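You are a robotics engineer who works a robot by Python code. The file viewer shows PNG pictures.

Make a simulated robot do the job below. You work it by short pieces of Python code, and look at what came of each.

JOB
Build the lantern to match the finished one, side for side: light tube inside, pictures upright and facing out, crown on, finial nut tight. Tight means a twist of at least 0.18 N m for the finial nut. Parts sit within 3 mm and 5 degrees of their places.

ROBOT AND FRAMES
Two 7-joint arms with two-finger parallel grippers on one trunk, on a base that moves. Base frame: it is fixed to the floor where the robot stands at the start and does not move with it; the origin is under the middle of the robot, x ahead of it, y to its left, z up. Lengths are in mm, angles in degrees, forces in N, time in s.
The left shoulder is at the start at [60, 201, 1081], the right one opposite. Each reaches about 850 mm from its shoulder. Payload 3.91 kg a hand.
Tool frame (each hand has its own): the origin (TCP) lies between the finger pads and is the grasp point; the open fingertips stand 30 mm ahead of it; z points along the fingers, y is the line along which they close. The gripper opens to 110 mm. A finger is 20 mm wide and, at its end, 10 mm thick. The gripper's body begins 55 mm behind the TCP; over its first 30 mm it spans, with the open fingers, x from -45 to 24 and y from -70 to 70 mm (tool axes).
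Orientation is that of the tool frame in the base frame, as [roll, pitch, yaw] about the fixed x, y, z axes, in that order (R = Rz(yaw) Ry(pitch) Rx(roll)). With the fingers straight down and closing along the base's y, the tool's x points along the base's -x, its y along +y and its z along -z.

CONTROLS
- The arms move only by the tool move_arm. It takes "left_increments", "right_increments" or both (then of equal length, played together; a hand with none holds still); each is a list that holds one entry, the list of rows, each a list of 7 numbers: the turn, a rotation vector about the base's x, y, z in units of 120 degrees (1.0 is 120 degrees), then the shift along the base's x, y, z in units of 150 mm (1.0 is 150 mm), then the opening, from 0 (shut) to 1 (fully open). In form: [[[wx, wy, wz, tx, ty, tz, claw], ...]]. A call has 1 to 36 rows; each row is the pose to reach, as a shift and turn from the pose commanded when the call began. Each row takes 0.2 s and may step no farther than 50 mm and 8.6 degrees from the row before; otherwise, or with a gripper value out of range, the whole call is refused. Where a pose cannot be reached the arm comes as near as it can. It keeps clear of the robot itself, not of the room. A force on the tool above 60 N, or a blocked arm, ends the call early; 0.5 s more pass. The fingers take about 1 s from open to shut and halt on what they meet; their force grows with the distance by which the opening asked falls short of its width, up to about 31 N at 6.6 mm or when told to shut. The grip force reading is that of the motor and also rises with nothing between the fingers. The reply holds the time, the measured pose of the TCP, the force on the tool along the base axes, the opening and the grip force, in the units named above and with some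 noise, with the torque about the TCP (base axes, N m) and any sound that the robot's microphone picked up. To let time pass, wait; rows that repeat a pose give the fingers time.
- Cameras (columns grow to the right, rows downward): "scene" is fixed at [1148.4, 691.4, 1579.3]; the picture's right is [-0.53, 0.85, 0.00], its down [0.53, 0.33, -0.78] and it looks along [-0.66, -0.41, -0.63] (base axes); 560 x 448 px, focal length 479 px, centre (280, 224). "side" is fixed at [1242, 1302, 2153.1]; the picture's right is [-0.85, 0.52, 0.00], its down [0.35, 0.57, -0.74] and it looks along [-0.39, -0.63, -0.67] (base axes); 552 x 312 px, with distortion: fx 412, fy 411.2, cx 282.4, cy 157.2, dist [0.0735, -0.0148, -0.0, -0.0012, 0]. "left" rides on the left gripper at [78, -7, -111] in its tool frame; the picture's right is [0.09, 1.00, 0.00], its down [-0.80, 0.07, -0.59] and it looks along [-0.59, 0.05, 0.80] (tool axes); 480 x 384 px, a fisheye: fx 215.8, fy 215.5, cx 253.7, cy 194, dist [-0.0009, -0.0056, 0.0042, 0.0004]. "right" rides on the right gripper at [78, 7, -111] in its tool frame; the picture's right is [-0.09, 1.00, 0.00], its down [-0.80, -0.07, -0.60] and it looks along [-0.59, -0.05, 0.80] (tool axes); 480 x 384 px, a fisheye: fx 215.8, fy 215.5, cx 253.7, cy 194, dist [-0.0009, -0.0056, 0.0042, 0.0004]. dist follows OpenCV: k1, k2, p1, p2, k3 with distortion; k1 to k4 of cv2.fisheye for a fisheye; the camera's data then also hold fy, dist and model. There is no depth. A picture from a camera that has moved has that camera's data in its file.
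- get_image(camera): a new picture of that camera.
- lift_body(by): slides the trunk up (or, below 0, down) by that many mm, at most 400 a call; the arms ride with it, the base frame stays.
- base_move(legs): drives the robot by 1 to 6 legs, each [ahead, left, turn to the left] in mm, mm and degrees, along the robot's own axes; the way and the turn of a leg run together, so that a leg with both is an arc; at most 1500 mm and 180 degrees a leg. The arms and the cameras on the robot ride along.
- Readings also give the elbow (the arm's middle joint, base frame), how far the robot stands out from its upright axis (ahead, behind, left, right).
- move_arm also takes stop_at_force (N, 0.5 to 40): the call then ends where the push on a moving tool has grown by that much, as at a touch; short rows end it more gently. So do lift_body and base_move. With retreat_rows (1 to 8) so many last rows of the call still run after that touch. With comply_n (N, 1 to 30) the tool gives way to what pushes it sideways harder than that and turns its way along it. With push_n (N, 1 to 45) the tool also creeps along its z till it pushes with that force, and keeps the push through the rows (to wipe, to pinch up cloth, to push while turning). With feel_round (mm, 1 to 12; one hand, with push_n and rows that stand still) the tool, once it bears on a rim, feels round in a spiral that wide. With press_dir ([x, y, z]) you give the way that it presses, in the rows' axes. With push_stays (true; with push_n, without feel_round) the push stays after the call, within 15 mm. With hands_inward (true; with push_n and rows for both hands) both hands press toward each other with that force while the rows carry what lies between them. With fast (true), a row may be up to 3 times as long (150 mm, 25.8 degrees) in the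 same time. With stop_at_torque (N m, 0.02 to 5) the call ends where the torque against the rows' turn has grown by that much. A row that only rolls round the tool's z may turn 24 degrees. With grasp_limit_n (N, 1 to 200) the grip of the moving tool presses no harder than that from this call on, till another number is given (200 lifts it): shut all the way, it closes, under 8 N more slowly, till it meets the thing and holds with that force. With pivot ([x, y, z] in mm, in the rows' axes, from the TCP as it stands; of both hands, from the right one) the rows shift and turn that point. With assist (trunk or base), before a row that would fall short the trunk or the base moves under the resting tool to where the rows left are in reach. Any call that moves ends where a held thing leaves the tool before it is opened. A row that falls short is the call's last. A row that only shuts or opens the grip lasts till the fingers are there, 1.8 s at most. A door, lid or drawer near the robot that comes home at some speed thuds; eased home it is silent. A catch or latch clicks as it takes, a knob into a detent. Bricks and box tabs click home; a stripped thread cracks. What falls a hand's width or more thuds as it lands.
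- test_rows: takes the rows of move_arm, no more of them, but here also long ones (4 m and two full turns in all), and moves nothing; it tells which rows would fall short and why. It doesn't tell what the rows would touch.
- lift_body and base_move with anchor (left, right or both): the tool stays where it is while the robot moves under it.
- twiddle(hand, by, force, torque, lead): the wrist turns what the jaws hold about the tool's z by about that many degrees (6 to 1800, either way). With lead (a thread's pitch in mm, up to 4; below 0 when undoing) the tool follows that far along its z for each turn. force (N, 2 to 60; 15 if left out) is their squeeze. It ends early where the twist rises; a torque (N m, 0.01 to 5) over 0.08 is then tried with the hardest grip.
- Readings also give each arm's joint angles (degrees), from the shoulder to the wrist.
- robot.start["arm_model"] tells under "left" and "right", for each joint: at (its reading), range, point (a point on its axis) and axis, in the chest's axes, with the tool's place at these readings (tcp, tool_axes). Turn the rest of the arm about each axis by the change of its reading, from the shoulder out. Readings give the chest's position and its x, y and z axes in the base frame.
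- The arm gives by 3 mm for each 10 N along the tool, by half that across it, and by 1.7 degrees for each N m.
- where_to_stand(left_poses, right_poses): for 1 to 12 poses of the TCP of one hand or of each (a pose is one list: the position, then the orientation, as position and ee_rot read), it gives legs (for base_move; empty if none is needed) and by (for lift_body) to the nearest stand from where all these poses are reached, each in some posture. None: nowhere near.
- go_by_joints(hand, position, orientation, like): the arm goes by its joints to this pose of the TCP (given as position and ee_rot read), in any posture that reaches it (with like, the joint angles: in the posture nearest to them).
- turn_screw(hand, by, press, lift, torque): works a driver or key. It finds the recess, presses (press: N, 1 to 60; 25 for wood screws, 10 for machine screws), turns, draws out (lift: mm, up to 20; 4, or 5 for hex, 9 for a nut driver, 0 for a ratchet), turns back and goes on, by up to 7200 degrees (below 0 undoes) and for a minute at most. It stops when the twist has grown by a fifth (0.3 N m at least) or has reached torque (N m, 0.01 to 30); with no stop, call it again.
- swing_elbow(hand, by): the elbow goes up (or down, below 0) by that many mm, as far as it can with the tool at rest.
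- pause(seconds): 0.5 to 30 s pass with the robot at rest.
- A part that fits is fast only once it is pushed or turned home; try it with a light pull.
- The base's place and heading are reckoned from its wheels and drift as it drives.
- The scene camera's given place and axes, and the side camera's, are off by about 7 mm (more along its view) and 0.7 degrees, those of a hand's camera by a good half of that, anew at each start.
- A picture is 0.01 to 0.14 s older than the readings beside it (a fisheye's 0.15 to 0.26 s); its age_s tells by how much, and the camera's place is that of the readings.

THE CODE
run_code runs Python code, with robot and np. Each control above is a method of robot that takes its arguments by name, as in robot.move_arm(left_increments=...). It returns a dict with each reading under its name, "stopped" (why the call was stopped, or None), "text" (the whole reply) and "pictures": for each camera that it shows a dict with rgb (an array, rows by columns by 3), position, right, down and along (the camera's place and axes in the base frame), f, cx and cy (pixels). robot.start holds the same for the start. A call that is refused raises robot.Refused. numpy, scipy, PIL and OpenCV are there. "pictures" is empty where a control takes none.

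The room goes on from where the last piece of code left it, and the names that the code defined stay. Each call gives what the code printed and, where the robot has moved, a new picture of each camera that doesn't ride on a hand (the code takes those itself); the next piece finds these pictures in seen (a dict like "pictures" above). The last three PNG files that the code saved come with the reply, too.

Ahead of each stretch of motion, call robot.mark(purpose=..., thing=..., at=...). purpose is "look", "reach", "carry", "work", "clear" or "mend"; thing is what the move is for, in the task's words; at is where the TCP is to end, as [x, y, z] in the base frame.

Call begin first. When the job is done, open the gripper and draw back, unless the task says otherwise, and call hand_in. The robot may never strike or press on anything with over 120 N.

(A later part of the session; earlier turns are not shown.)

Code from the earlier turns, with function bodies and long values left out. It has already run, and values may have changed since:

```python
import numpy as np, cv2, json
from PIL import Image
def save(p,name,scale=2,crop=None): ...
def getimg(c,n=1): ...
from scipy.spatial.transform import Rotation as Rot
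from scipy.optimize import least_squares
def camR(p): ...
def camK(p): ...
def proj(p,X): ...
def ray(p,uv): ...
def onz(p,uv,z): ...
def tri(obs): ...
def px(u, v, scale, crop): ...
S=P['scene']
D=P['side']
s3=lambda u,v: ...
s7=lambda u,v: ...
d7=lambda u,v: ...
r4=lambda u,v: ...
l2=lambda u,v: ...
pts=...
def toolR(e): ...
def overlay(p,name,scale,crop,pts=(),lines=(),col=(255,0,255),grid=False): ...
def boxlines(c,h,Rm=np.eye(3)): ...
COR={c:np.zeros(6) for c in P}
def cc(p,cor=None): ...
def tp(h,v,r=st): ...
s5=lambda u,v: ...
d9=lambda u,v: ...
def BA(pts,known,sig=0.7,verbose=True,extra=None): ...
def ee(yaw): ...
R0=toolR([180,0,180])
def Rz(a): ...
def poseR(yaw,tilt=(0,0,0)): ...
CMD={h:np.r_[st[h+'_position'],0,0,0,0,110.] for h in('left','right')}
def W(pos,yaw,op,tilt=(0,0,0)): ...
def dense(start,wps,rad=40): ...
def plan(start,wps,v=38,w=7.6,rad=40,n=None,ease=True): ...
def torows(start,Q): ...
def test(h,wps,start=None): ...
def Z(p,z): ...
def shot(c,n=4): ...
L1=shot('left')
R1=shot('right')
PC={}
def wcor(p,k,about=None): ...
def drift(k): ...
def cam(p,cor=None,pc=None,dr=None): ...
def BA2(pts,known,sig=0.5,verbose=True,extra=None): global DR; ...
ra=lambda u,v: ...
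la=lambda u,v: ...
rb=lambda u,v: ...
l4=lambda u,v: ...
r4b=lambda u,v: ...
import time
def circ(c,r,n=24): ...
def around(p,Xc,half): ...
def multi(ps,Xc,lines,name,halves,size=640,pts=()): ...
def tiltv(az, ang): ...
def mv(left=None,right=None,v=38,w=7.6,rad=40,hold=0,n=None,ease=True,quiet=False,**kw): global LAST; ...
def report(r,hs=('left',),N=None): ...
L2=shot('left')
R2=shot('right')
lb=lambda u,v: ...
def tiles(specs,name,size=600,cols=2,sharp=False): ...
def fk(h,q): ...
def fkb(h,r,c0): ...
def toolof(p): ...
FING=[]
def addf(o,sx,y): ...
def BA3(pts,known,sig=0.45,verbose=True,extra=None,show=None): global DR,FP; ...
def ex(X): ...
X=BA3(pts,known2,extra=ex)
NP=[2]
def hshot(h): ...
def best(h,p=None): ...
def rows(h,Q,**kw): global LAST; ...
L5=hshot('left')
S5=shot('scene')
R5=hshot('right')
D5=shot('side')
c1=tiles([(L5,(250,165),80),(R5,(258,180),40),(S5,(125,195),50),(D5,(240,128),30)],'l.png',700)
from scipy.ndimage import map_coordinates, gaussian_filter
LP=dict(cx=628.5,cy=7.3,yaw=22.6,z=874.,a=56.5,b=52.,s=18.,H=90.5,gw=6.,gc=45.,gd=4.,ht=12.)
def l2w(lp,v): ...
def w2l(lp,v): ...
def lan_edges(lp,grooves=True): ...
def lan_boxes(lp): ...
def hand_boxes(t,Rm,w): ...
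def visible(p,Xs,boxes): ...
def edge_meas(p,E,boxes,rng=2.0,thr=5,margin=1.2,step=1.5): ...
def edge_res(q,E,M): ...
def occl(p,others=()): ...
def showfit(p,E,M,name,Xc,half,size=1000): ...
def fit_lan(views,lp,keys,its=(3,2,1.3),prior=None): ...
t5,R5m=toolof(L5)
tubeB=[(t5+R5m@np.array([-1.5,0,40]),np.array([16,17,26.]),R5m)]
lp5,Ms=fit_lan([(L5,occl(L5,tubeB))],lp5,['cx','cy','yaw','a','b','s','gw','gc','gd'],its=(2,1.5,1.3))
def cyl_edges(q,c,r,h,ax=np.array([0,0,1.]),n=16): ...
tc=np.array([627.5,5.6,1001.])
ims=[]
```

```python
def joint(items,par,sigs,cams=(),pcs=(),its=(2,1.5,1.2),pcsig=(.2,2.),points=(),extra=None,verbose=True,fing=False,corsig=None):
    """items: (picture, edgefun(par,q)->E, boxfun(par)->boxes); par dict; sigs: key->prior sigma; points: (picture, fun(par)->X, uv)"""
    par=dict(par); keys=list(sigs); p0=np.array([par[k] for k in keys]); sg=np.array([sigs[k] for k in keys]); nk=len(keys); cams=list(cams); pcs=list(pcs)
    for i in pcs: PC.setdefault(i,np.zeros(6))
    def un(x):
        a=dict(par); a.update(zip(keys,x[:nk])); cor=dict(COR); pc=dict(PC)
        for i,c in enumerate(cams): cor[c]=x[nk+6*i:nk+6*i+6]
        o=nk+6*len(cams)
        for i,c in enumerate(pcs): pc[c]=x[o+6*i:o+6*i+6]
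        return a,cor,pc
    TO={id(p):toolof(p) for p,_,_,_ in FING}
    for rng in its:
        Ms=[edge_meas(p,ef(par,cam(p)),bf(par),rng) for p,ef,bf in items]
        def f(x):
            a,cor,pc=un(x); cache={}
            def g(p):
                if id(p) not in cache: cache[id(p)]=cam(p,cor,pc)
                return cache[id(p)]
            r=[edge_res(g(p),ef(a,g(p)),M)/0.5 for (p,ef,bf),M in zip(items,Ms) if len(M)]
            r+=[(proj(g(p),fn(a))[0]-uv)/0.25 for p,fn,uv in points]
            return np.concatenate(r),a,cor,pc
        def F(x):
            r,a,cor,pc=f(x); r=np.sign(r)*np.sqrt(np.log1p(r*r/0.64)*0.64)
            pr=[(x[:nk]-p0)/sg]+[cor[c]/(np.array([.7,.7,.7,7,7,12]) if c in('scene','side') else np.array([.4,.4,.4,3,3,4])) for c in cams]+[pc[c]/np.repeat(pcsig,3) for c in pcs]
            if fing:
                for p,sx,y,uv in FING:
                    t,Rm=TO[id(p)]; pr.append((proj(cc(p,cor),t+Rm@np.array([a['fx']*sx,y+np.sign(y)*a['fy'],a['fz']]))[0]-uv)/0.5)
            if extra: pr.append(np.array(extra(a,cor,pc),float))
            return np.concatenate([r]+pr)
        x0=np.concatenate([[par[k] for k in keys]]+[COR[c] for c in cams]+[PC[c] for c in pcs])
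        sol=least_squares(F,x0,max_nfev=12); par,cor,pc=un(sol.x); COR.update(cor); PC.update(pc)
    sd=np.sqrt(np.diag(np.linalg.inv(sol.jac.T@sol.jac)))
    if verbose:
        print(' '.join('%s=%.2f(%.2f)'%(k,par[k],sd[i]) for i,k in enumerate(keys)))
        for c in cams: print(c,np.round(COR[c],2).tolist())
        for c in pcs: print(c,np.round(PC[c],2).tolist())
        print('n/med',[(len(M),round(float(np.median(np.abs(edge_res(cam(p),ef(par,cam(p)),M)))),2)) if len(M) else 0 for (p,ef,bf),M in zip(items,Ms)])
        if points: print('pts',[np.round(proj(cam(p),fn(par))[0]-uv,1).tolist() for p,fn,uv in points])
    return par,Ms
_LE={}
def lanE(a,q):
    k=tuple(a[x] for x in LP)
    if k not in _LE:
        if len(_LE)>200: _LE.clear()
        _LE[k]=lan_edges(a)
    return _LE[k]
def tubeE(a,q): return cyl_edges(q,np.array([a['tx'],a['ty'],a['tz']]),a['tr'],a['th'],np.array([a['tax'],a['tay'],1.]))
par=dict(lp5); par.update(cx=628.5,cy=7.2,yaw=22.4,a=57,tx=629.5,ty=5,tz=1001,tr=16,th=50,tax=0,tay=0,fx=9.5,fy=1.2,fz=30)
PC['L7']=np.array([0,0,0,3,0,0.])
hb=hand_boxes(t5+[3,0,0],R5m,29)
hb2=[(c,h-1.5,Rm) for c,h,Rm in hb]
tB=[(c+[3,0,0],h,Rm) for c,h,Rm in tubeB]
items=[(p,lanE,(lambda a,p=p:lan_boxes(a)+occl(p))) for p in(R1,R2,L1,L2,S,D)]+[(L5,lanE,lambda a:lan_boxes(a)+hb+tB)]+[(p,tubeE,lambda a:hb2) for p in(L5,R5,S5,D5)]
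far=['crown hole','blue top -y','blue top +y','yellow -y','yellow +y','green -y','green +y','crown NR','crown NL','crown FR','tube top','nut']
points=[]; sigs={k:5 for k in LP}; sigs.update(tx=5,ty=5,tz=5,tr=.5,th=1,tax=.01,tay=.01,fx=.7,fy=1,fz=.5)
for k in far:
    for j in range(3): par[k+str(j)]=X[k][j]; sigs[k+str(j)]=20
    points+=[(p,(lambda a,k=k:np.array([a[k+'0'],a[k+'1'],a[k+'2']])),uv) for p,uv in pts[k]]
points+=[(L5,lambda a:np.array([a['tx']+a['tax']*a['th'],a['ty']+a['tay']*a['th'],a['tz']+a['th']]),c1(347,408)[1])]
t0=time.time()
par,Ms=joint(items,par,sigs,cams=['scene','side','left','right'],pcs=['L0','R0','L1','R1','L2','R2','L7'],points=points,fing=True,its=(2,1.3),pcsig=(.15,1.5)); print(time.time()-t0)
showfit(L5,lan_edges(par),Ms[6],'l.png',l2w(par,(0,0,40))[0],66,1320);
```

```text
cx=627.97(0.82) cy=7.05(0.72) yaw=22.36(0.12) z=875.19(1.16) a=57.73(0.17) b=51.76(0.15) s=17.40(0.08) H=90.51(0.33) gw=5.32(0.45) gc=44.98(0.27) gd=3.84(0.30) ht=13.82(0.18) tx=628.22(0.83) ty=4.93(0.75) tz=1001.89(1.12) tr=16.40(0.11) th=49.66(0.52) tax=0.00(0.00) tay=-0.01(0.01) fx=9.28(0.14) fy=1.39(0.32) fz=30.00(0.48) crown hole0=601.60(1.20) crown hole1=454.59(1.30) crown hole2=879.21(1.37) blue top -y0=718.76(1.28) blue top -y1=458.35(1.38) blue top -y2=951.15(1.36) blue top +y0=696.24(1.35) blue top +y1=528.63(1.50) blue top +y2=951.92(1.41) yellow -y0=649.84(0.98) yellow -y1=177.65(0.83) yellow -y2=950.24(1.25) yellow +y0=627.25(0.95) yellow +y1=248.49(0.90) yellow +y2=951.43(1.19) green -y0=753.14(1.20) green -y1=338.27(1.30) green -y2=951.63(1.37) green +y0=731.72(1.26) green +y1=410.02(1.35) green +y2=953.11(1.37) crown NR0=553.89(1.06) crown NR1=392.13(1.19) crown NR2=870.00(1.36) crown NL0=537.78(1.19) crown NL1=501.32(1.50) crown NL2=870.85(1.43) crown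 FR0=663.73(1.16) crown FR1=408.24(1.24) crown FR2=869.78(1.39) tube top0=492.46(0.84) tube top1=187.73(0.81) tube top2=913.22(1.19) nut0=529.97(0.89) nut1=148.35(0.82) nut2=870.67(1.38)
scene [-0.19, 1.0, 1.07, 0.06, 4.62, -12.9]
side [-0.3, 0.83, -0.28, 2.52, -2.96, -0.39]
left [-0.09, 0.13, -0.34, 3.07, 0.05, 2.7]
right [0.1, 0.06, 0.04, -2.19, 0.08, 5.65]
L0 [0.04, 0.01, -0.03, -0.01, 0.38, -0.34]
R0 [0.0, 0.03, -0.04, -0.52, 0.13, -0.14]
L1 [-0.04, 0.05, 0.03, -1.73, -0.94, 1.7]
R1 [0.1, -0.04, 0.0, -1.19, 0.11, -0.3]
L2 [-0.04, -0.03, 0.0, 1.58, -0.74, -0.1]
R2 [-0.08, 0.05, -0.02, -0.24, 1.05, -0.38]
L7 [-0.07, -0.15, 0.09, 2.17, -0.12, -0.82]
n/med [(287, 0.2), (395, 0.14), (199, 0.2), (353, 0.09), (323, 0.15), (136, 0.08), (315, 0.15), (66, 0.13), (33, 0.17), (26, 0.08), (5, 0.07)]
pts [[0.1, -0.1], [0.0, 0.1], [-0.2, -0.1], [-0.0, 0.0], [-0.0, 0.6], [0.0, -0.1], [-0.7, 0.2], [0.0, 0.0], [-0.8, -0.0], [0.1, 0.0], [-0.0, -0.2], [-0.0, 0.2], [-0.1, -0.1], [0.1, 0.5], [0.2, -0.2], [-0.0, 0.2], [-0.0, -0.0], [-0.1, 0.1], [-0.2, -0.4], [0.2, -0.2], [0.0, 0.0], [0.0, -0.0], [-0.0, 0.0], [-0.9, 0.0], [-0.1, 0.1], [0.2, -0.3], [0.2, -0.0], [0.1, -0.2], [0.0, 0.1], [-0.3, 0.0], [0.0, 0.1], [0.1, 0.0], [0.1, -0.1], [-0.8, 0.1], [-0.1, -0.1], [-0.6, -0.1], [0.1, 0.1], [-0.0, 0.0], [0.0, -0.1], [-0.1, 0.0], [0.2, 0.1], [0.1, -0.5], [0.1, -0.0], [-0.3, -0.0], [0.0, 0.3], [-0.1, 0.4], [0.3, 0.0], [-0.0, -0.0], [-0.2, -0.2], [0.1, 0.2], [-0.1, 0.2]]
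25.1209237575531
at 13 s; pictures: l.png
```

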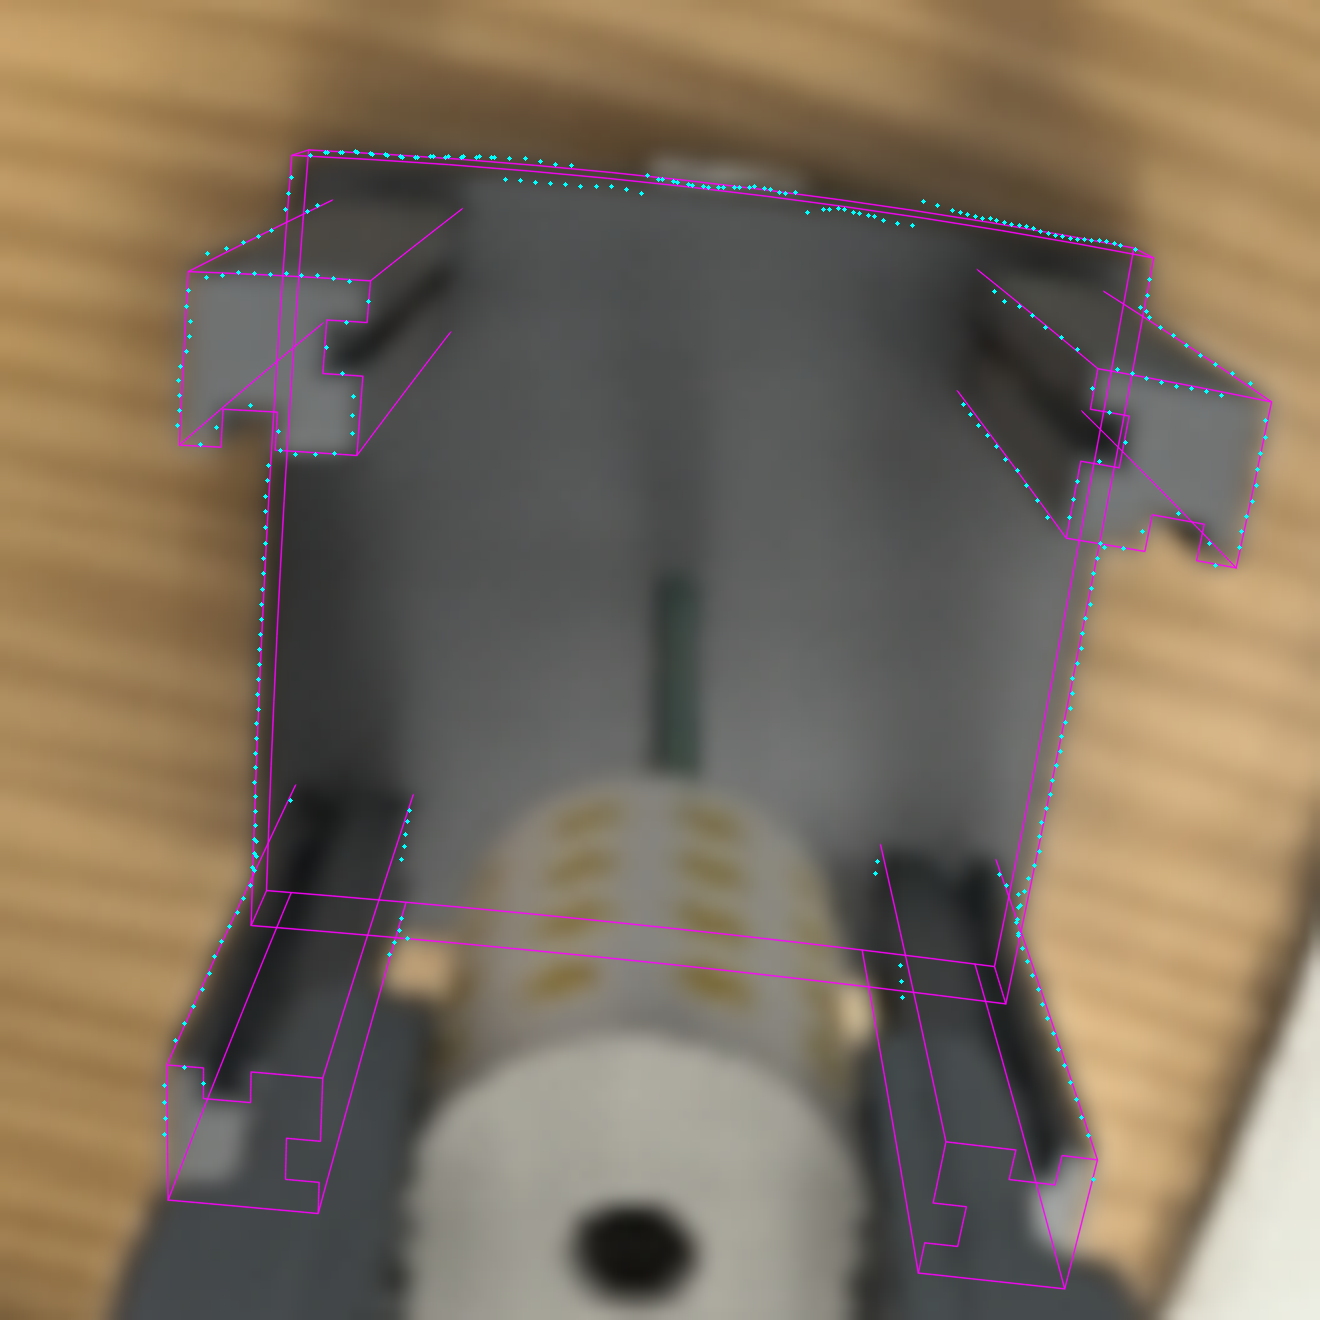

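```python
LAN={k:par[k] for k in LP}
c=CMD['left'][:3].copy(); a=c+[-0.25,2.15,0]
robot.mark(purpose="carry",thing="light tube",at=(a+[0,0,-127]).tolist())
Q=np.array([W(a+[0,0,-d],23.5,0) for d in(4,9,13,17,21,26,36,48,60,72,84,96,108,118,123,126,129)])
r=rows('left',Q,stop_at_force=4)
L6=hshot('left'); best('left',L6); R6=hshot('right'); S6=shot('scene')
c1=tiles([(L6,(250,165),110),(R6,(255,140),60),(S6,(130,225),50)],'l.png',700)
```

```text
t 15.1 rows 17 stopped stopped in row 8 (left hand): the force on the tool changed by as much as was asked; the commanded pose now lies on the row's line, as far along as the tool got
  left [626.0, 9.3, 1029.7] err [-2.7 -0.2 92.7] [0.02, 0.45, 0.2] F [-1.3, -0.9, -1.0] T [-0.02, 0.12, 0.0] w 28.8 g 21.3 q [-21.4, 42.1, 11.8, 82.1, -26.5, 69.8, 66.9]
  TEXT: ["left joints allow a turn about the tool's z of: [260.0, -160.0]", "stopped in row 8 (left hand): the force on the tool changed by as much as was asked; the commanded pose now lies on the row's line, as far along as the tool got"]
  poses [[626.0, 9.3, 1029.7], [626.5, 8.7, 1029.6], [627.4, 8.3, 1028.6]] mean [ 626.6    8.8 1029.3]
at 15 s; pictures: scene, side, l.png
```

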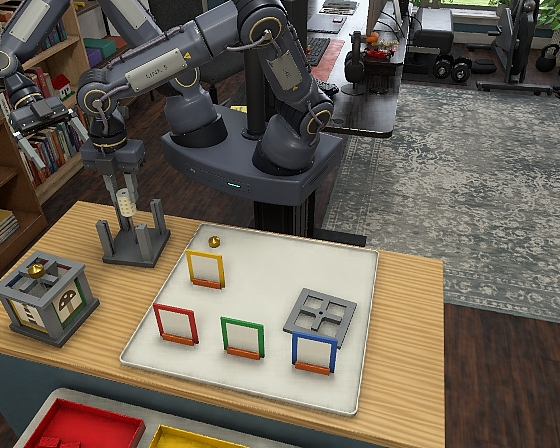

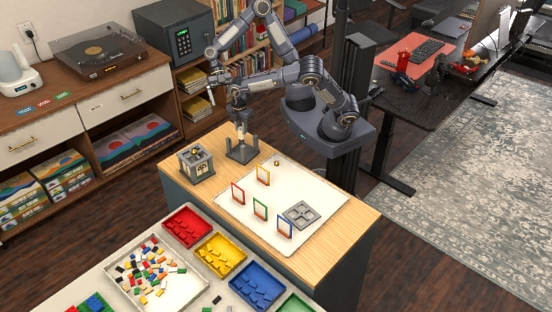

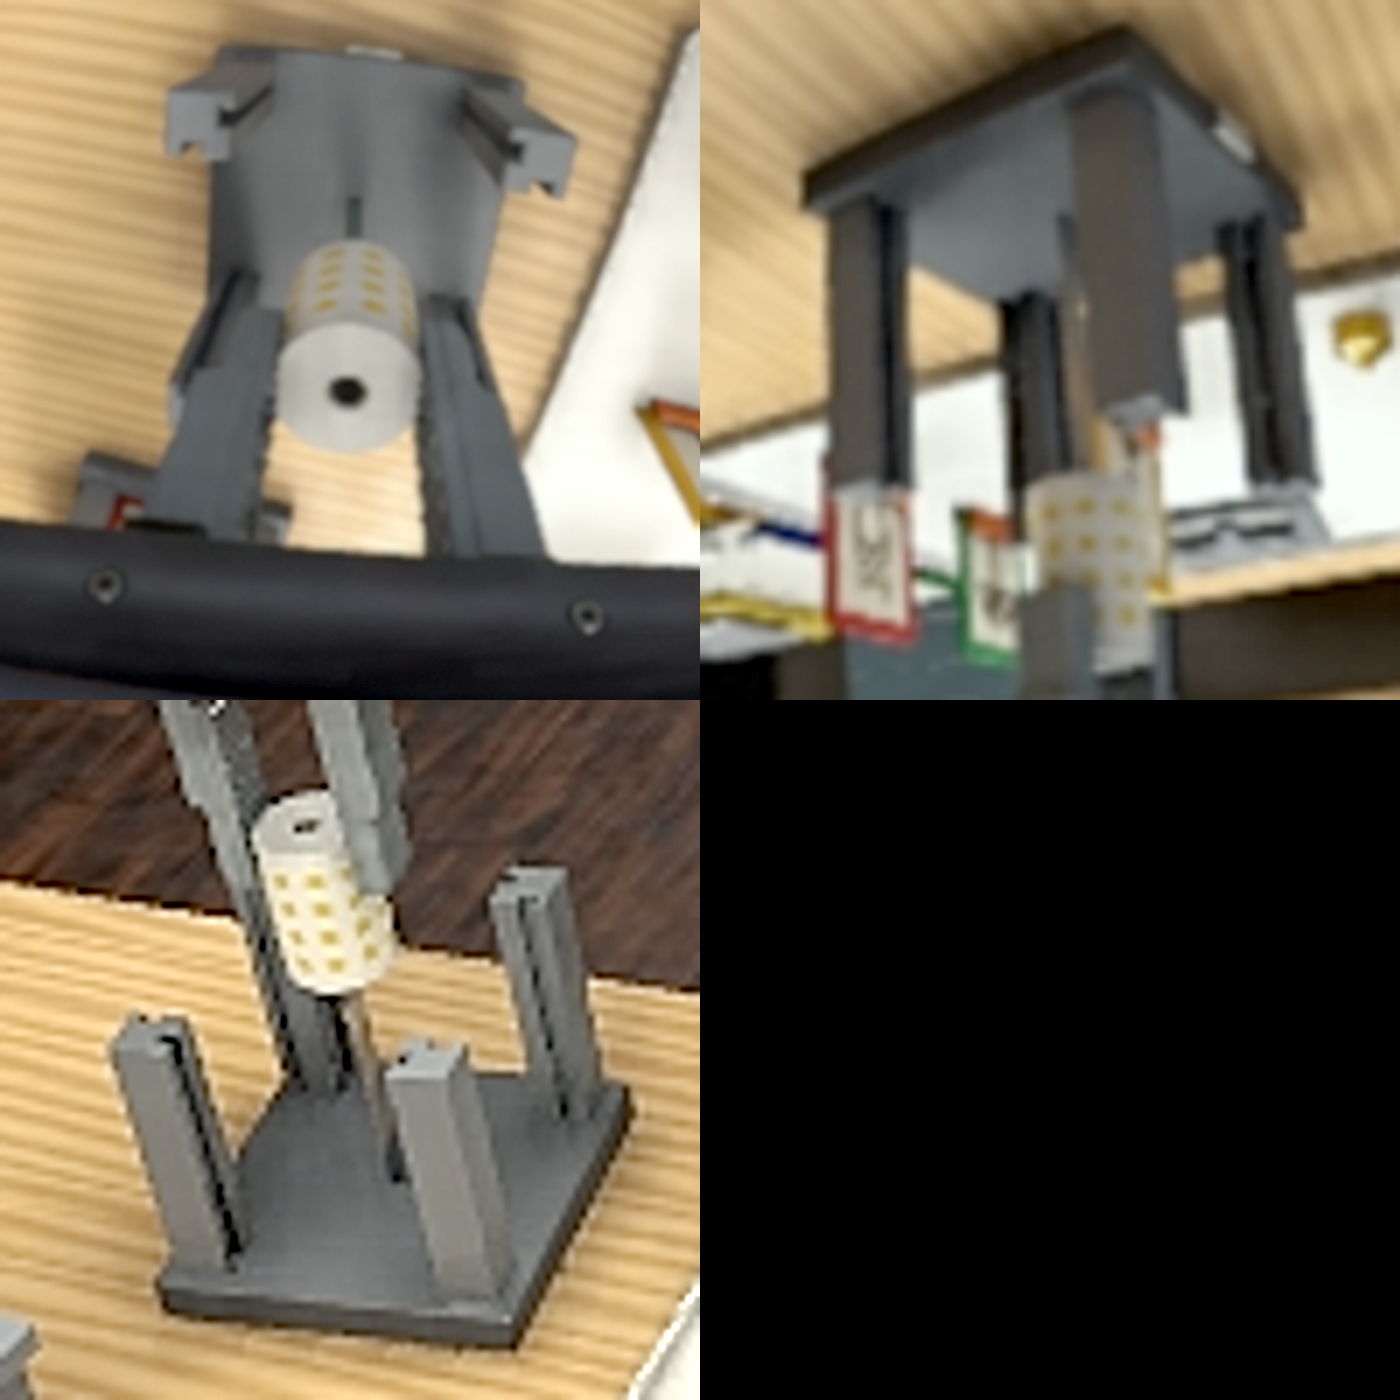

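```python
def parkR(p):
    for k in('position','right','down','along'): p[k]=R2[k]
    p['id']='R2'; return p
parkR(R6)
def handB(p,off=(2,0,0),shr=0):
    t,Rm=toolof(p); return [(c,h-shr,M) for c,h,M in hand_boxes(t+np.array(off),Rm,p['r'][p['name']+'_width']+2)]
t6,Rm=toolof(L6)
tB=[(t6+[2,0,0]+Rm@np.array([-1.5,0,40]),np.array([16,17,26.]),Rm)]
q=dict(par); q.update(tx=629,ty=8,tz=965.5)
items=[(p,lanE,lambda a:lan_boxes(a)+handB(L6)+tB+occl(R2)) for p in(L6,R6,S6)]+[(p,tubeE,lambda a:handB(L6,shr=1.5)+lan_boxes(a)[2:]) for p in(L6,R6,S6)]
q,Ms=joint(items,q,dict(cx=5,cy=5,yaw=5,tx=5,ty=5,tz=5,tax=.02,tay=.02),pcs=[L6['id']],pcsig=(.15,1.5))
print(r['text'])
```

```text
cx=628.07(0.07) cy=7.02(0.12) yaw=22.32(0.08) tx=628.54(0.22) ty=7.69(0.26) tz=965.25(0.30) tax=0.00(0.00) tay=-0.01(0.01)
L9 [-0.1, -0.33, 0.03, 0.64, -0.7, -1.2]
n/med [(317, 0.15), (368, 0.14), (331, 0.11), (79, 0.12), (29, 0.21), (25, 0.16)]
time: 15.1
left_position: [626.0, 9.3, 1029.7]
left_ee_rot: [179.8, -0.4, -156.3]
left_contact_force: [-1.3, -0.9, -1.0]
left_ft_torque: [-0.02, 0.12, 0.0]
left_width: 28.8
left_grip_force: 21.3
left_joint angles: [-21.4, 42.1, 11.8, 82.1, -26.5, 69.8, 66.9]
left_elbow: [408.9, 210.5, 1341.8]
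right_position: [596.7, -208.6, 1049.2]
right_ee_rot: [-180.0, 44.8, -98.2]
right_contact_force: [0.5, -0.1, -0.7]
right_ft_torque: [0.0, -0.02, -0.01]
right_width: 110.0
right_grip_force: 0.1
right_joint angles: [15.0, 20.0, -0.1, 100.4, 28.3, 63.2, -111.8]
right_elbow: [314.1, -339.4, 1368.8]
left joints allow a turn about the tool's z of: [260.0, -160.0]
trunk travel left (down, up): [-524.0, 66.0]
robot x, y, heading: [141.0, -1.3, -0.0]
stands out: [539.0, 287.0, 292.0, 414.0]
chest position: [143.7, -1.6, 1079.5]
chest axes: [[1.0, 0.0002, -0.0019], [-0.0002, 1.0, 0.0008], [0.0019, -0.0008, 1.0]]
stopped in row 8 (left hand): the force on the tool changed by as much as was asked; the commanded pose now lies on the row's line, as far along as the tool got
at 15 s; pictures: none, as the robot has not moved
```

```python
CMD['left'][2]=1029.3
c=CMD['left'][:3].copy(); a=c+[-0.7,-0.9,0]
Q=np.array([W(a+[0,0,-d],23.5,0) for d in(2,12,24,36,48,60,72,82,86,88.5,91,93,95)])
r=rows('left',Q,stop_at_force=7,comply_n=3)
L7=hshot('left'); best('left',L7); R7=parkR(hshot('right')); S7=shot('scene')
c1=tiles([(L7,(250,165),130),(R7,(255,130),55),(S7,(130,230),50)],'l.png',700)
```

```text
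t 20.0 rows 13 stopped stopped in row 13 (left hand): the force on the tool changed by as much as was asked; the commanded pose now lies on the row's line, as far along as the tool got
  left [626.0, 8.0, 938.7] err [-2.  -0.6  4.4] [0.06, 0.35, 0.1] F [-2.4, -1.8, -1.1] T [0.01, 0.01, 0.01] w 28.8 g 21.0 q [-20.1, 49.2, 8.5, 87.6, -29.3, 56.8, 69.1]
  TEXT: ["left joints allow a turn about the tool's z of: [260.0, -160.0]", "stopped in row 13 (left hand): the force on the tool changed by as much as was asked; the commanded pose now lies on the row's line, as far along as the tool got"]
  poses [[626.0, 8.0, 938.7], [625.9, 8.3, 940.4], [626.2, 8.3, 941.3]] mean [626.    8.2 940.1]
at 20 s; pictures: scene, side, l.png
```

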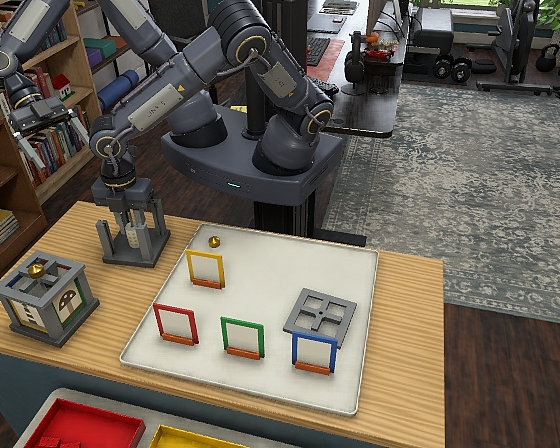

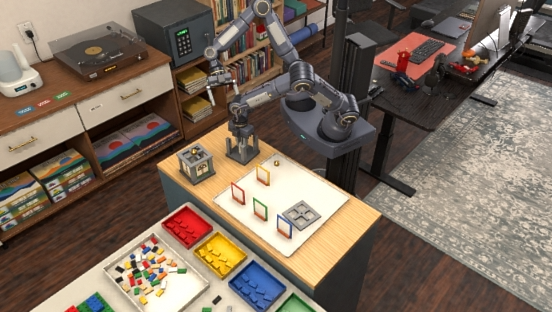

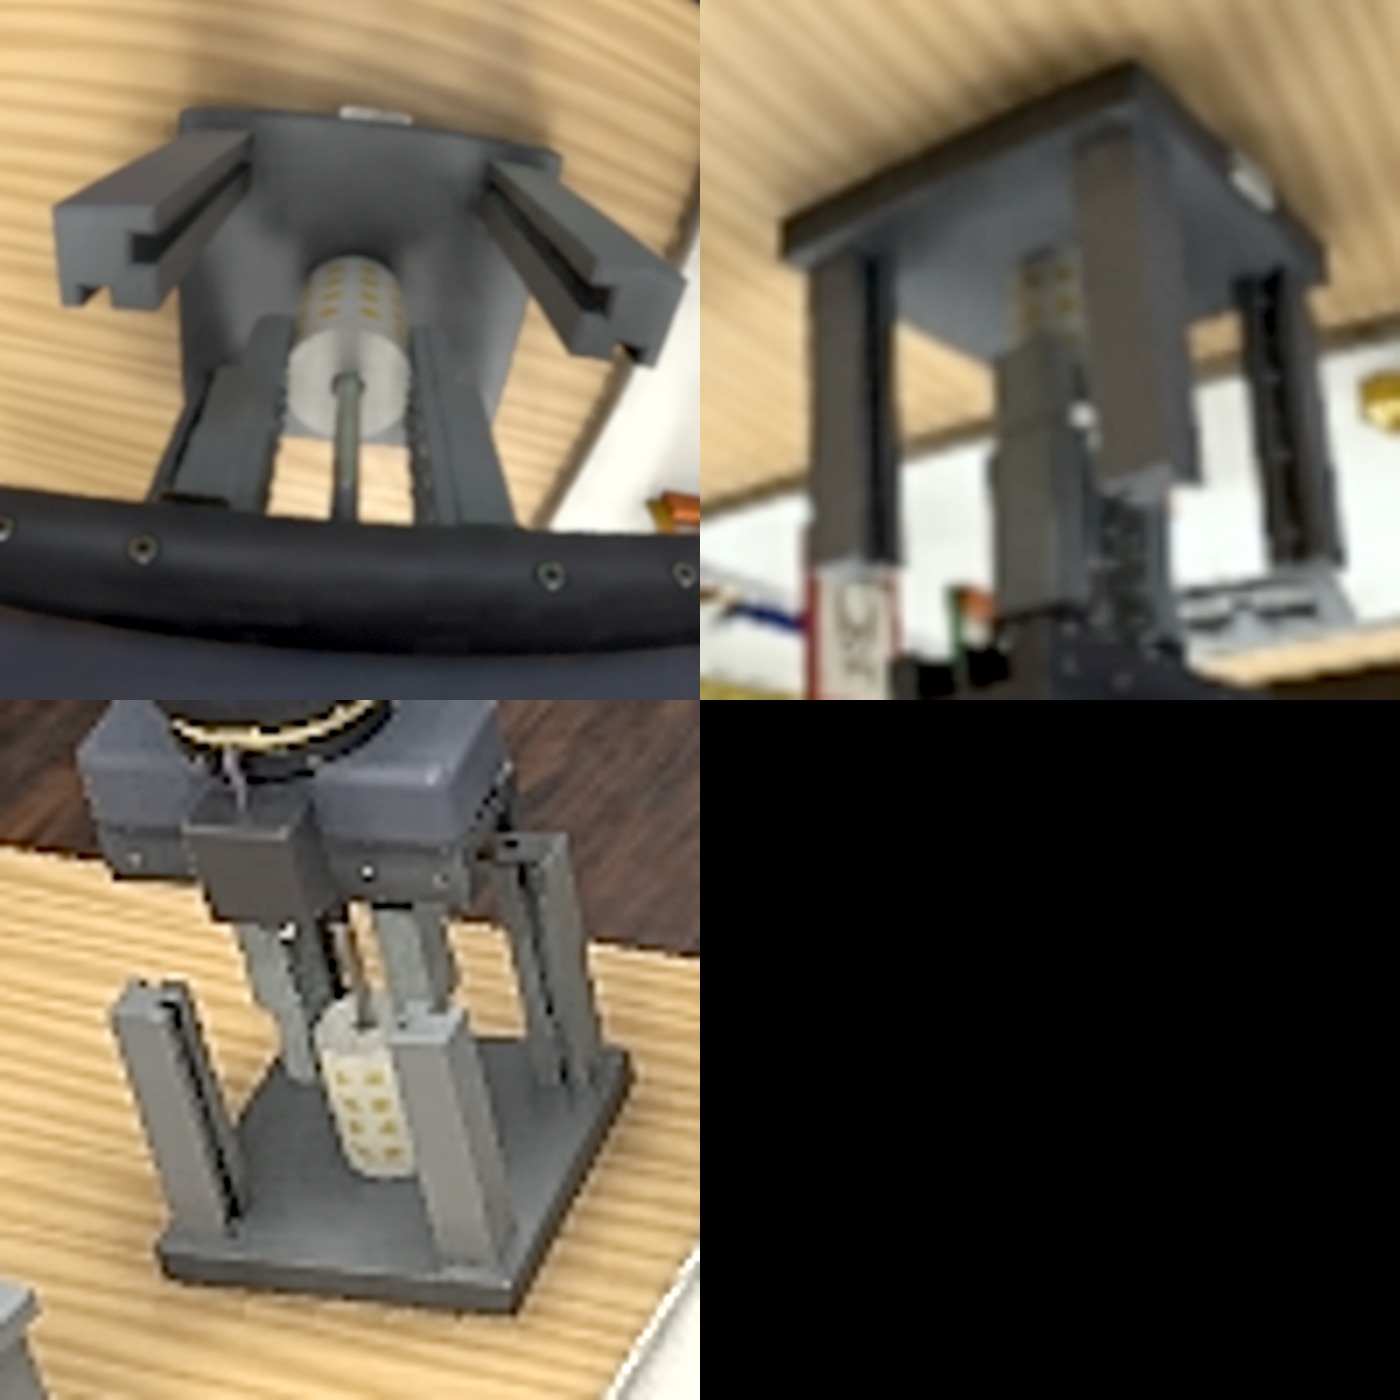

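```python
t7,Rm=toolof(L7)
tB=[(l2w(LAN,(0,0,25))[0],np.array([16,17,26.]),Rm)]
q=dict(par); q.update(tx=628,ty=7,tz=875.5)
items=[(p,lanE,lambda a:lan_boxes(a)+handB(L7)+tB+occl(R2)) for p in(L7,R7,S7)]+[(p,tubeE,lambda a:handB(L7,shr=1.5)+lan_boxes(a)[2:]) for p in(L7,R7,S7)]
q,Ms=joint(items,q,dict(cx=5,cy=5,yaw=5,tx=5,ty=5,tz=5,gw=2,gc=2,gd=2,s=1),pcs=[L7['id']],pcsig=(.2,1.5),its=(3,2,1.5))
a1=showfit(L7,lan_edges(q),Ms[0],None,l2w(q,(-43,-43,90))[0],30,700); a2=showfit(L7,lan_edges(q),Ms[0],None,l2w(q,(-43,43,90))[0],30,700)
b1=overlay(cam(L7),None,700/60,around(cam(L7),l2w(q,(-43,-43,90))[0],30)); b2=overlay(cam(L7),None,700/60,around(cam(L7),l2w(q,(-43,43,90))[0],30))
Image.fromarray(np.vstack([np.hstack([a1,a2]),np.clip(np.hstack([b1,b2])*1.6,0,255).astype(np.uint8)])).save('l.png')
```

```text
cx=627.93(0.08) cy=7.22(0.12) yaw=22.29(0.09) tx=628.81(0.19) ty=7.54(0.18) tz=876.99(0.34) gw=5.19(0.14) gc=45.00(0.08) gd=3.89(0.11) s=17.57(0.04)
L11 [-0.16, 0.08, -0.1, 2.99, -0.24, -2.02]
n/med [(543, 0.09), (366, 0.16), (284, 0.12), (62, 0.12), (5, 0.11), (15, 0.11)]
at 20 s; pictures: l.png
```

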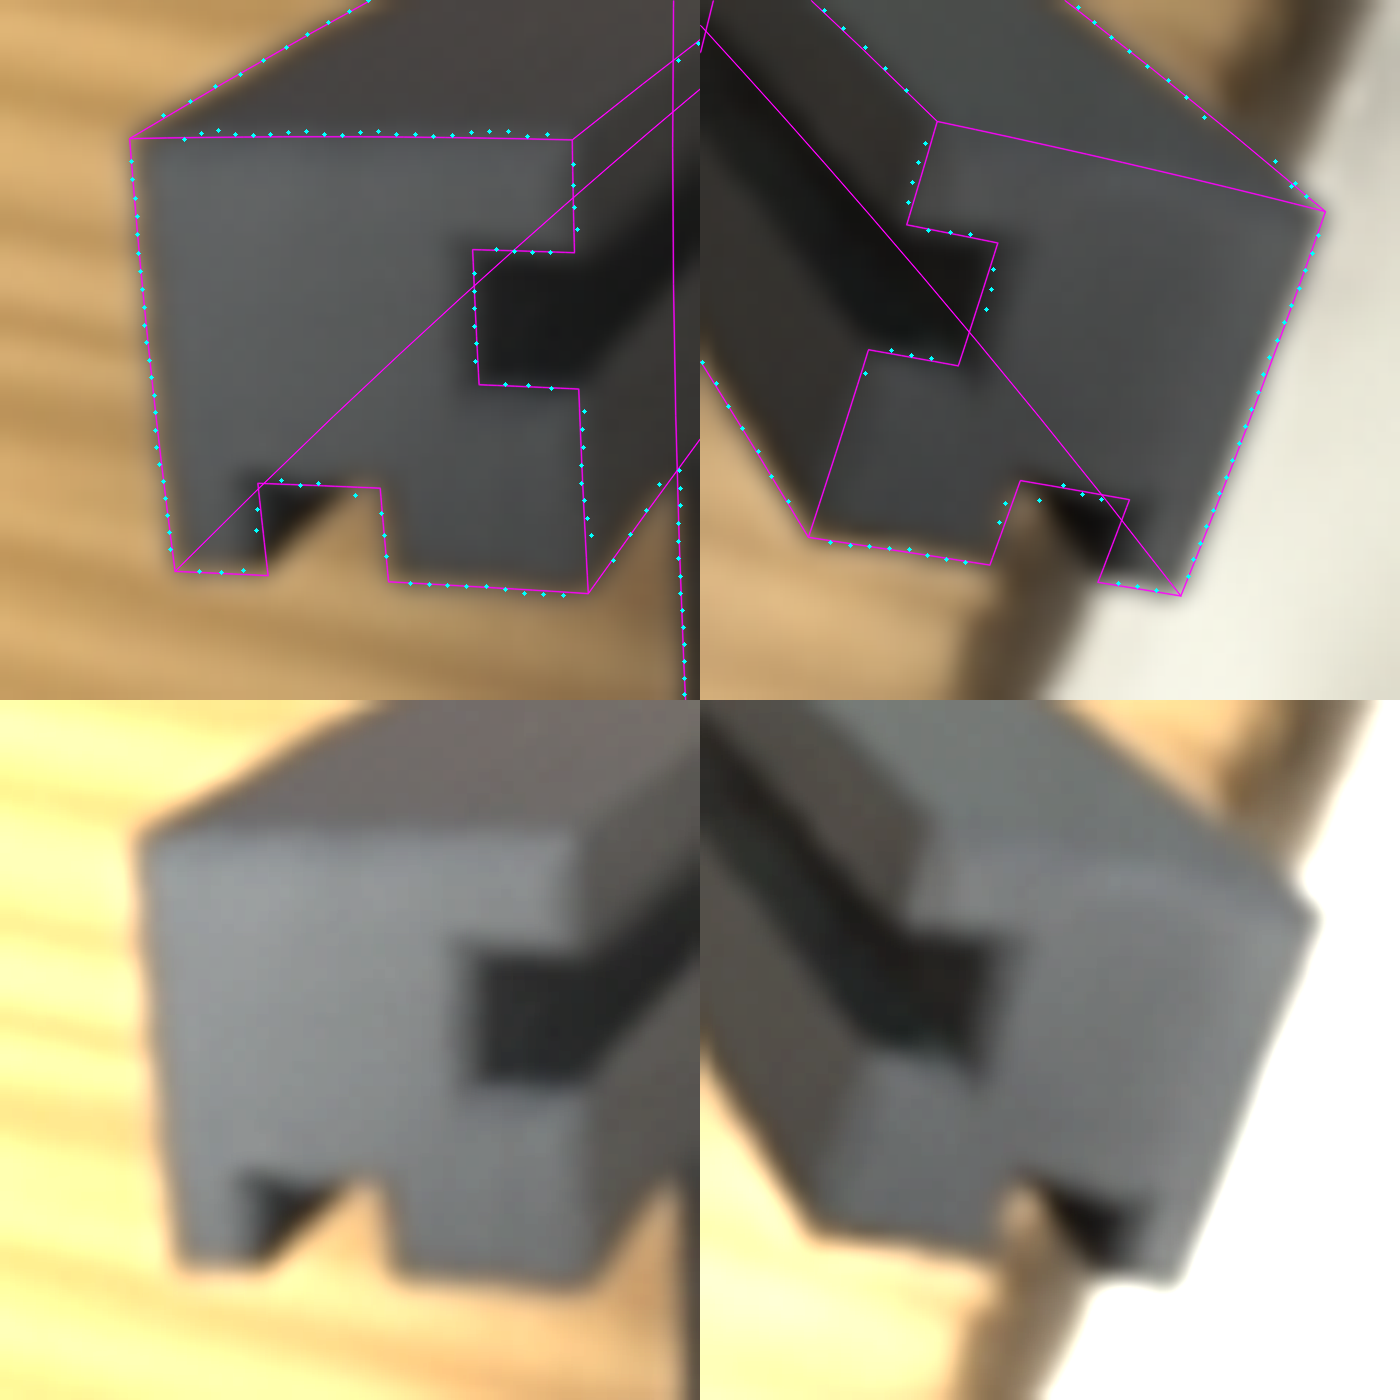

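```python
for k in('gw','gc','gd','s'): LAN[k]=q[k]
LAN['yaw']=22.33
PAN={'green':np.array([742.4,374.1,951.7]),'yellow':np.array([638.5,213.1,951.2]),'red':np.array([777.,253.6,951.3]),'blue':np.array([707.5,493.5,951.6])}
CMD['left'][:3]=[627.8,8.6,939.5]
c=CMD['left'][:3].copy()
robot.mark(purpose="clear",thing="light tube",at=Z(c,1040).tolist())
rows('left',np.array([W(c,23.5,46)]))
g=PAN['green']
robot.mark(purpose="reach",thing="green mushroom panel",at=Z(g,960).tolist())
CMD['left'][7]=46
mv(left=[W(Z(c,1075),23.5,46),W(Z(g,1050),107.7,28),W(Z(g,998),107.7,26)],rad=[45,40],hold=1)
L8=hshot('left'); best('left',L8); S8=shot('scene'); R8=parkR(hshot('right'))
c1=tiles([(L8,(250,165),90),(R8,(255,130),55),(S8,(130,230),50),(S8,(243,320),50)],'l.png',700)
```

```text
t 20.9 rows 1 stopped None
  left [626.3, 8.0, 938.5] err [-1.5 -0.6 -1. ] [0.06, 0.35, 0.1] F [0.1, -0.1, -0.1] T [0.02, 0.05, 0.02] w 45.8 g 0.1 q [-20.1, 49.3, 8.4, 87.5, -29.3, 56.9, 69.1]
t 25.3 rows 18 stopped None
  left [740.1, 373.6, 998.0] err [-2.3 -0.5  0. ] [-0.41, -0.03, -0.2] F [0.4, 0.5, -0.1] T [-0.03, -0.03, 0.01] w 25.9 g 0.0 q [7.5, 46.1, -11.1, 55.2, -11.4, 74.2, 95.4]
  poses [[740.1, 373.6, 998.0], [739.5, 373.4, 999.9], [741.0, 373.2, 998.6]] mean [740.2 373.4 998.8]
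at 25 s; pictures: scene, side, l.png
```

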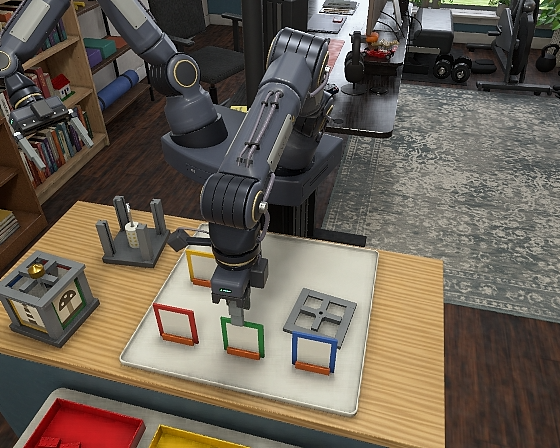

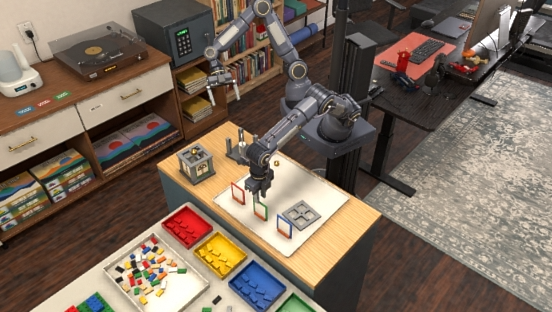

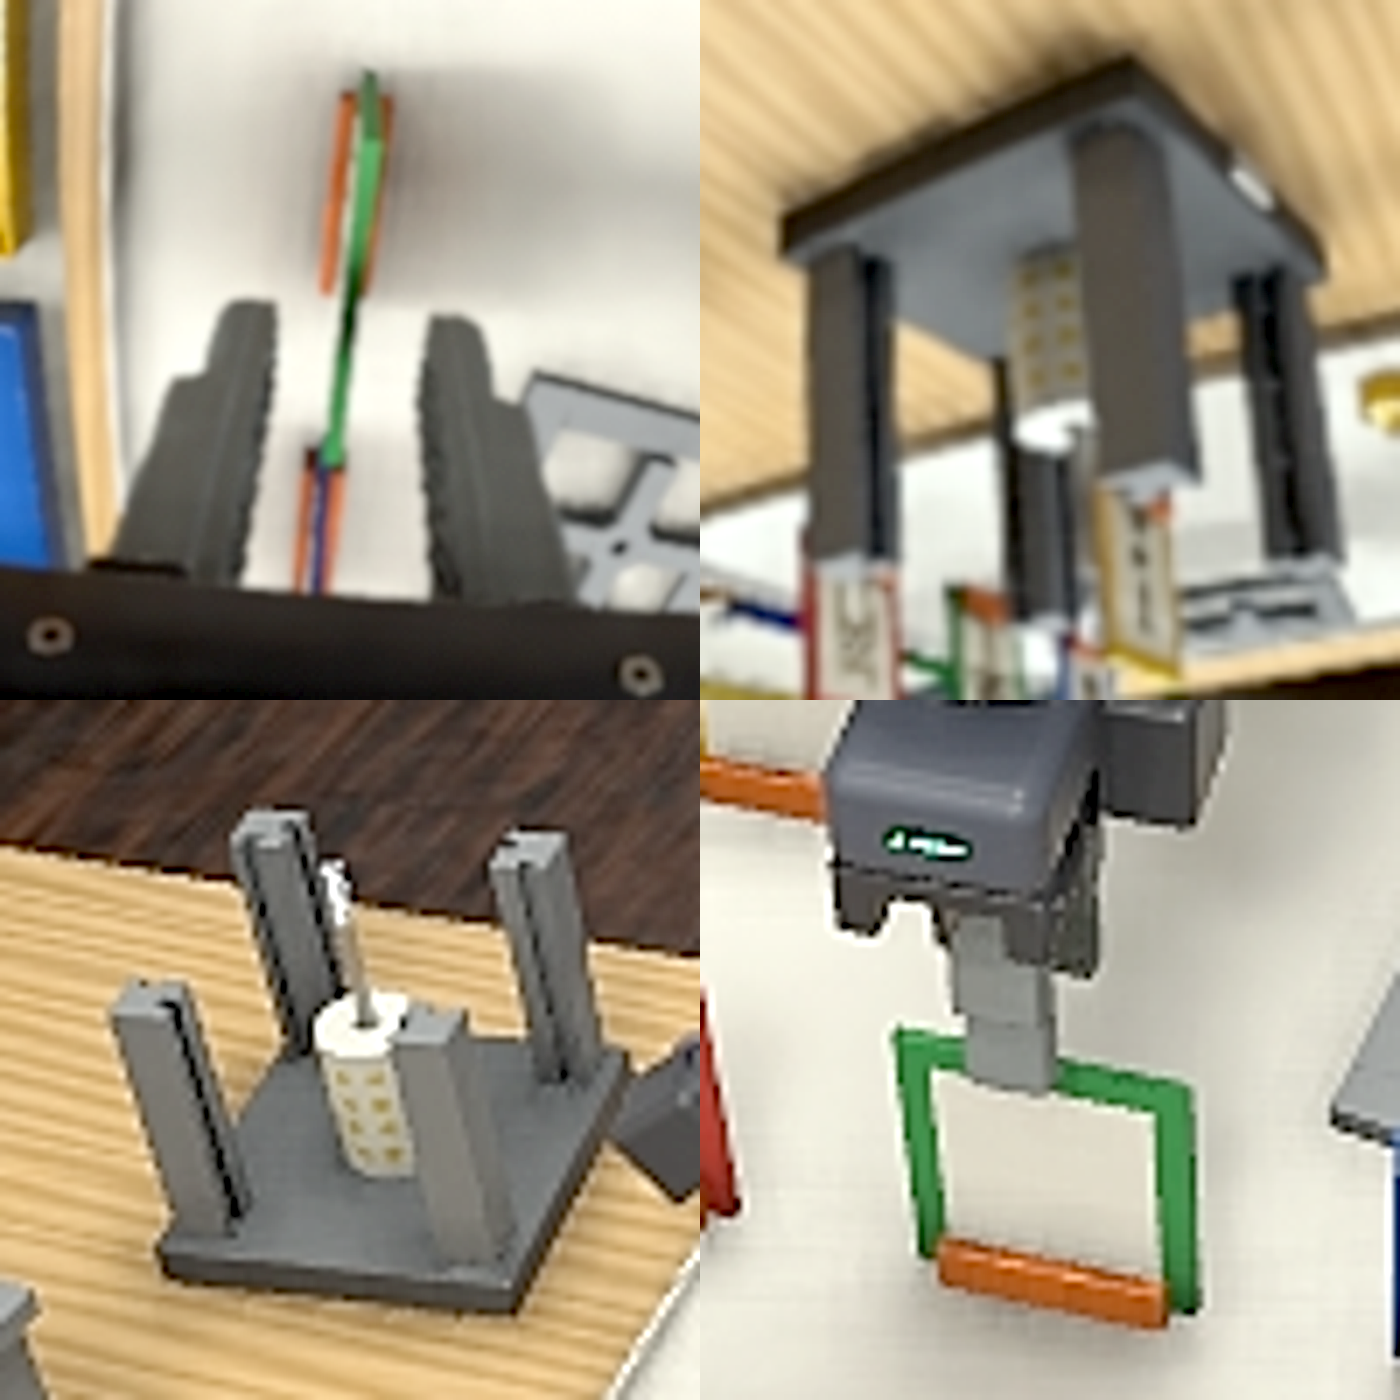

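```python
def panR(a): # columns: normal, along, up
    return Rot.from_euler('z',a['pyaw'],degrees=True).as_matrix()@Rot.from_euler('y',a['plean'],degrees=True).as_matrix()@Rot.from_euler('x',a['proll'],degrees=True).as_matrix()
def pan_box(a):
    Rm=panR(a); top=np.array([a['px'],a['py'],a['pz']]); return (top-Rm[:,2]*a['ph']/2,np.array([a['pt'],a['pw'],a['ph']])/2,Rm)
def panE(a,q):
    c,h,Rm=pan_box(a); return np.array(boxlines(c,h,Rm))
def panB(a):
    c,h,Rm=pan_box(a); return [(c,h-0.1,Rm)]
def standB(a):
    c,h,Rm=pan_box(a); return [(np.array([c[0],c[1],868.]),np.array([9,30,10.]),Rm)]
g=PAN['green']
pp=dict(px=g[0],py=g[1],pz=g[2],pyaw=17.7,plean=0,proll=0,pw=75,pt=4,ph=88)
items=[(p,panE,(lambda a,p=p:panB(a)+standB(a)+occl(p))) for p in(L8,S,R1,L1,D)]
pp,Ms=joint(items,pp,dict(px=3,py=3,pz=3,pyaw=2,plean=1,proll=.1,pw=2,pt=1,ph=4),pcs=[L8['id']],pcsig=(.15,1.5),its=(2.5,1.5,1.2))
Image.fromarray(np.hstack([showfit(L8,panE(pp,None),Ms[0],None,g-[0,0,20],62,744),showfit(S,panE(pp,None),Ms[1],None,g-[0,0,44],31,744)])).save('l.png')
def true_tool(p):
    q=dict(p)
    if p['id'] in PC: q=wcor(q,PC[p['id']])
    return toolof(q)
t,Rm=true_tool(L8); print(t,np.round(Rot.from_matrix(Rm@R0.T).as_euler('zyx',degrees=True),2).tolist(), (np.array([pp['px'],pp['py'],pp['pz']])-t)@Rm)
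```

```text
px=742.72(0.48) py=373.26(0.41) pz=952.85(0.76) pyaw=16.98(0.19) plean=0.69(0.19) proll=-0.05(0.09) pw=75.68(0.30) pt=0.51(0.13) ph=90.18(1.68)
L13 [0.0, -0.03, -0.02, -0.42, -0.3, -0.01]
n/med [(129, 0.26), (117, 0.15), (21, 0.22), (13, 0.17), (42, 0.09)]
[740.7 372.9 998.6] [107.64, 0.01, -0.43] [-0.1 -2.2 45.7]
at 25 s; pictures: l.png
```

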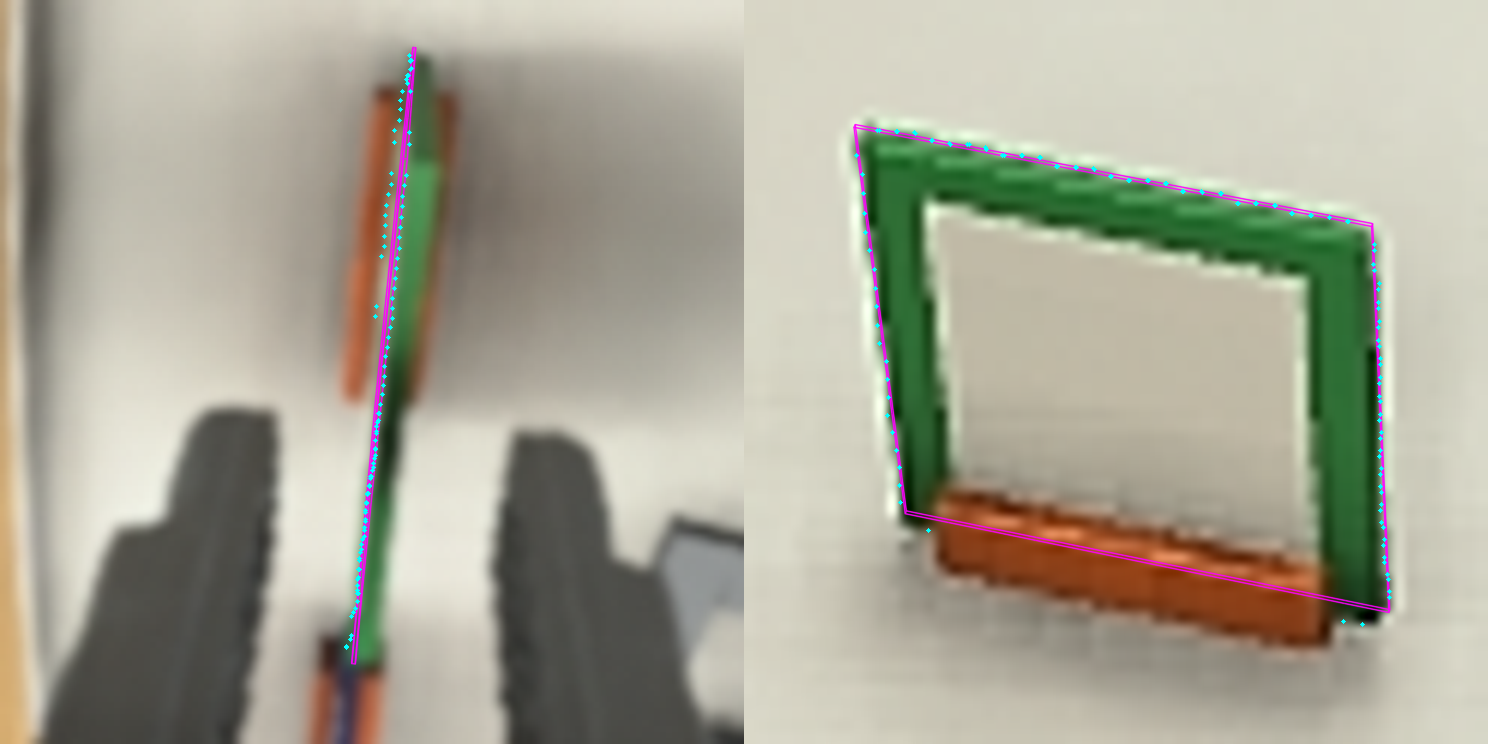

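```python
PC[L8['id']]=np.zeros(6)
cr=around(cam(L8),g-[0,0,20],62); print(cr)
A=onz(cam(L8),[px(427,163,6,cr),px(369,662,6,cr)],951.7); print(A,np.linalg.norm(A[0]-A[1]),np.degrees(np.arctan2(*(A[1]-A[0])[[1,0]])))
m=A.mean(0)
pp=dict(px=m[0],py=m[1],pz=951.7,pyaw=17.7,plean=0,proll=0,pw=75,pt=4,ph=89)
pp,Ms=joint(items,pp,dict(px=3,py=3,pz=3,pyaw=2,plean=1,proll=.1,pw=2,pt=1,ph=4),pcs=[L8['id']],pcsig=(.15,1.5),its=(1.2,1.2,1.))
Image.fromarray(np.hstack([showfit(L8,panE(pp,None),Ms[0],None,g-[0,0,20],62,744),showfit(S,panE(pp,None),Ms[1],None,g-[0,0,44],31,744)])).save('l.png')
t,Rm=true_tool(L8); print(t,np.round(Rot.from_matrix(Rm@R0.T).as_euler('zyx',degrees=True),2).tolist(), (np.array([pp['px'],pp['py'],pp['pz']])-t)@Rm)
```

```text
(186, 84, 310, 208)
[[750.6 336.9 951.7]
 [728.8 409.  951.7]] 75.40956874191674 106.8259553832714
px=742.55(0.44) py=373.51(0.38) pz=954.81(0.72) pyaw=16.69(0.18) plean=0.26(0.18) proll=-0.03(0.09) pw=75.10(0.29) pt=3.34(0.10) ph=92.30(1.07)
L13 [0.06, -0.09, 0.01, 0.98, 0.75, 0.57]
n/med [(129, 0.16), (90, 0.19), (21, 0.15), (8, 0.29), (42, 0.28)]
[742.1 374.  999.2] [107.67, -0.06, -0.38] [ 0.3 -0.3 44.4]
at 25 s; pictures: l.png
```

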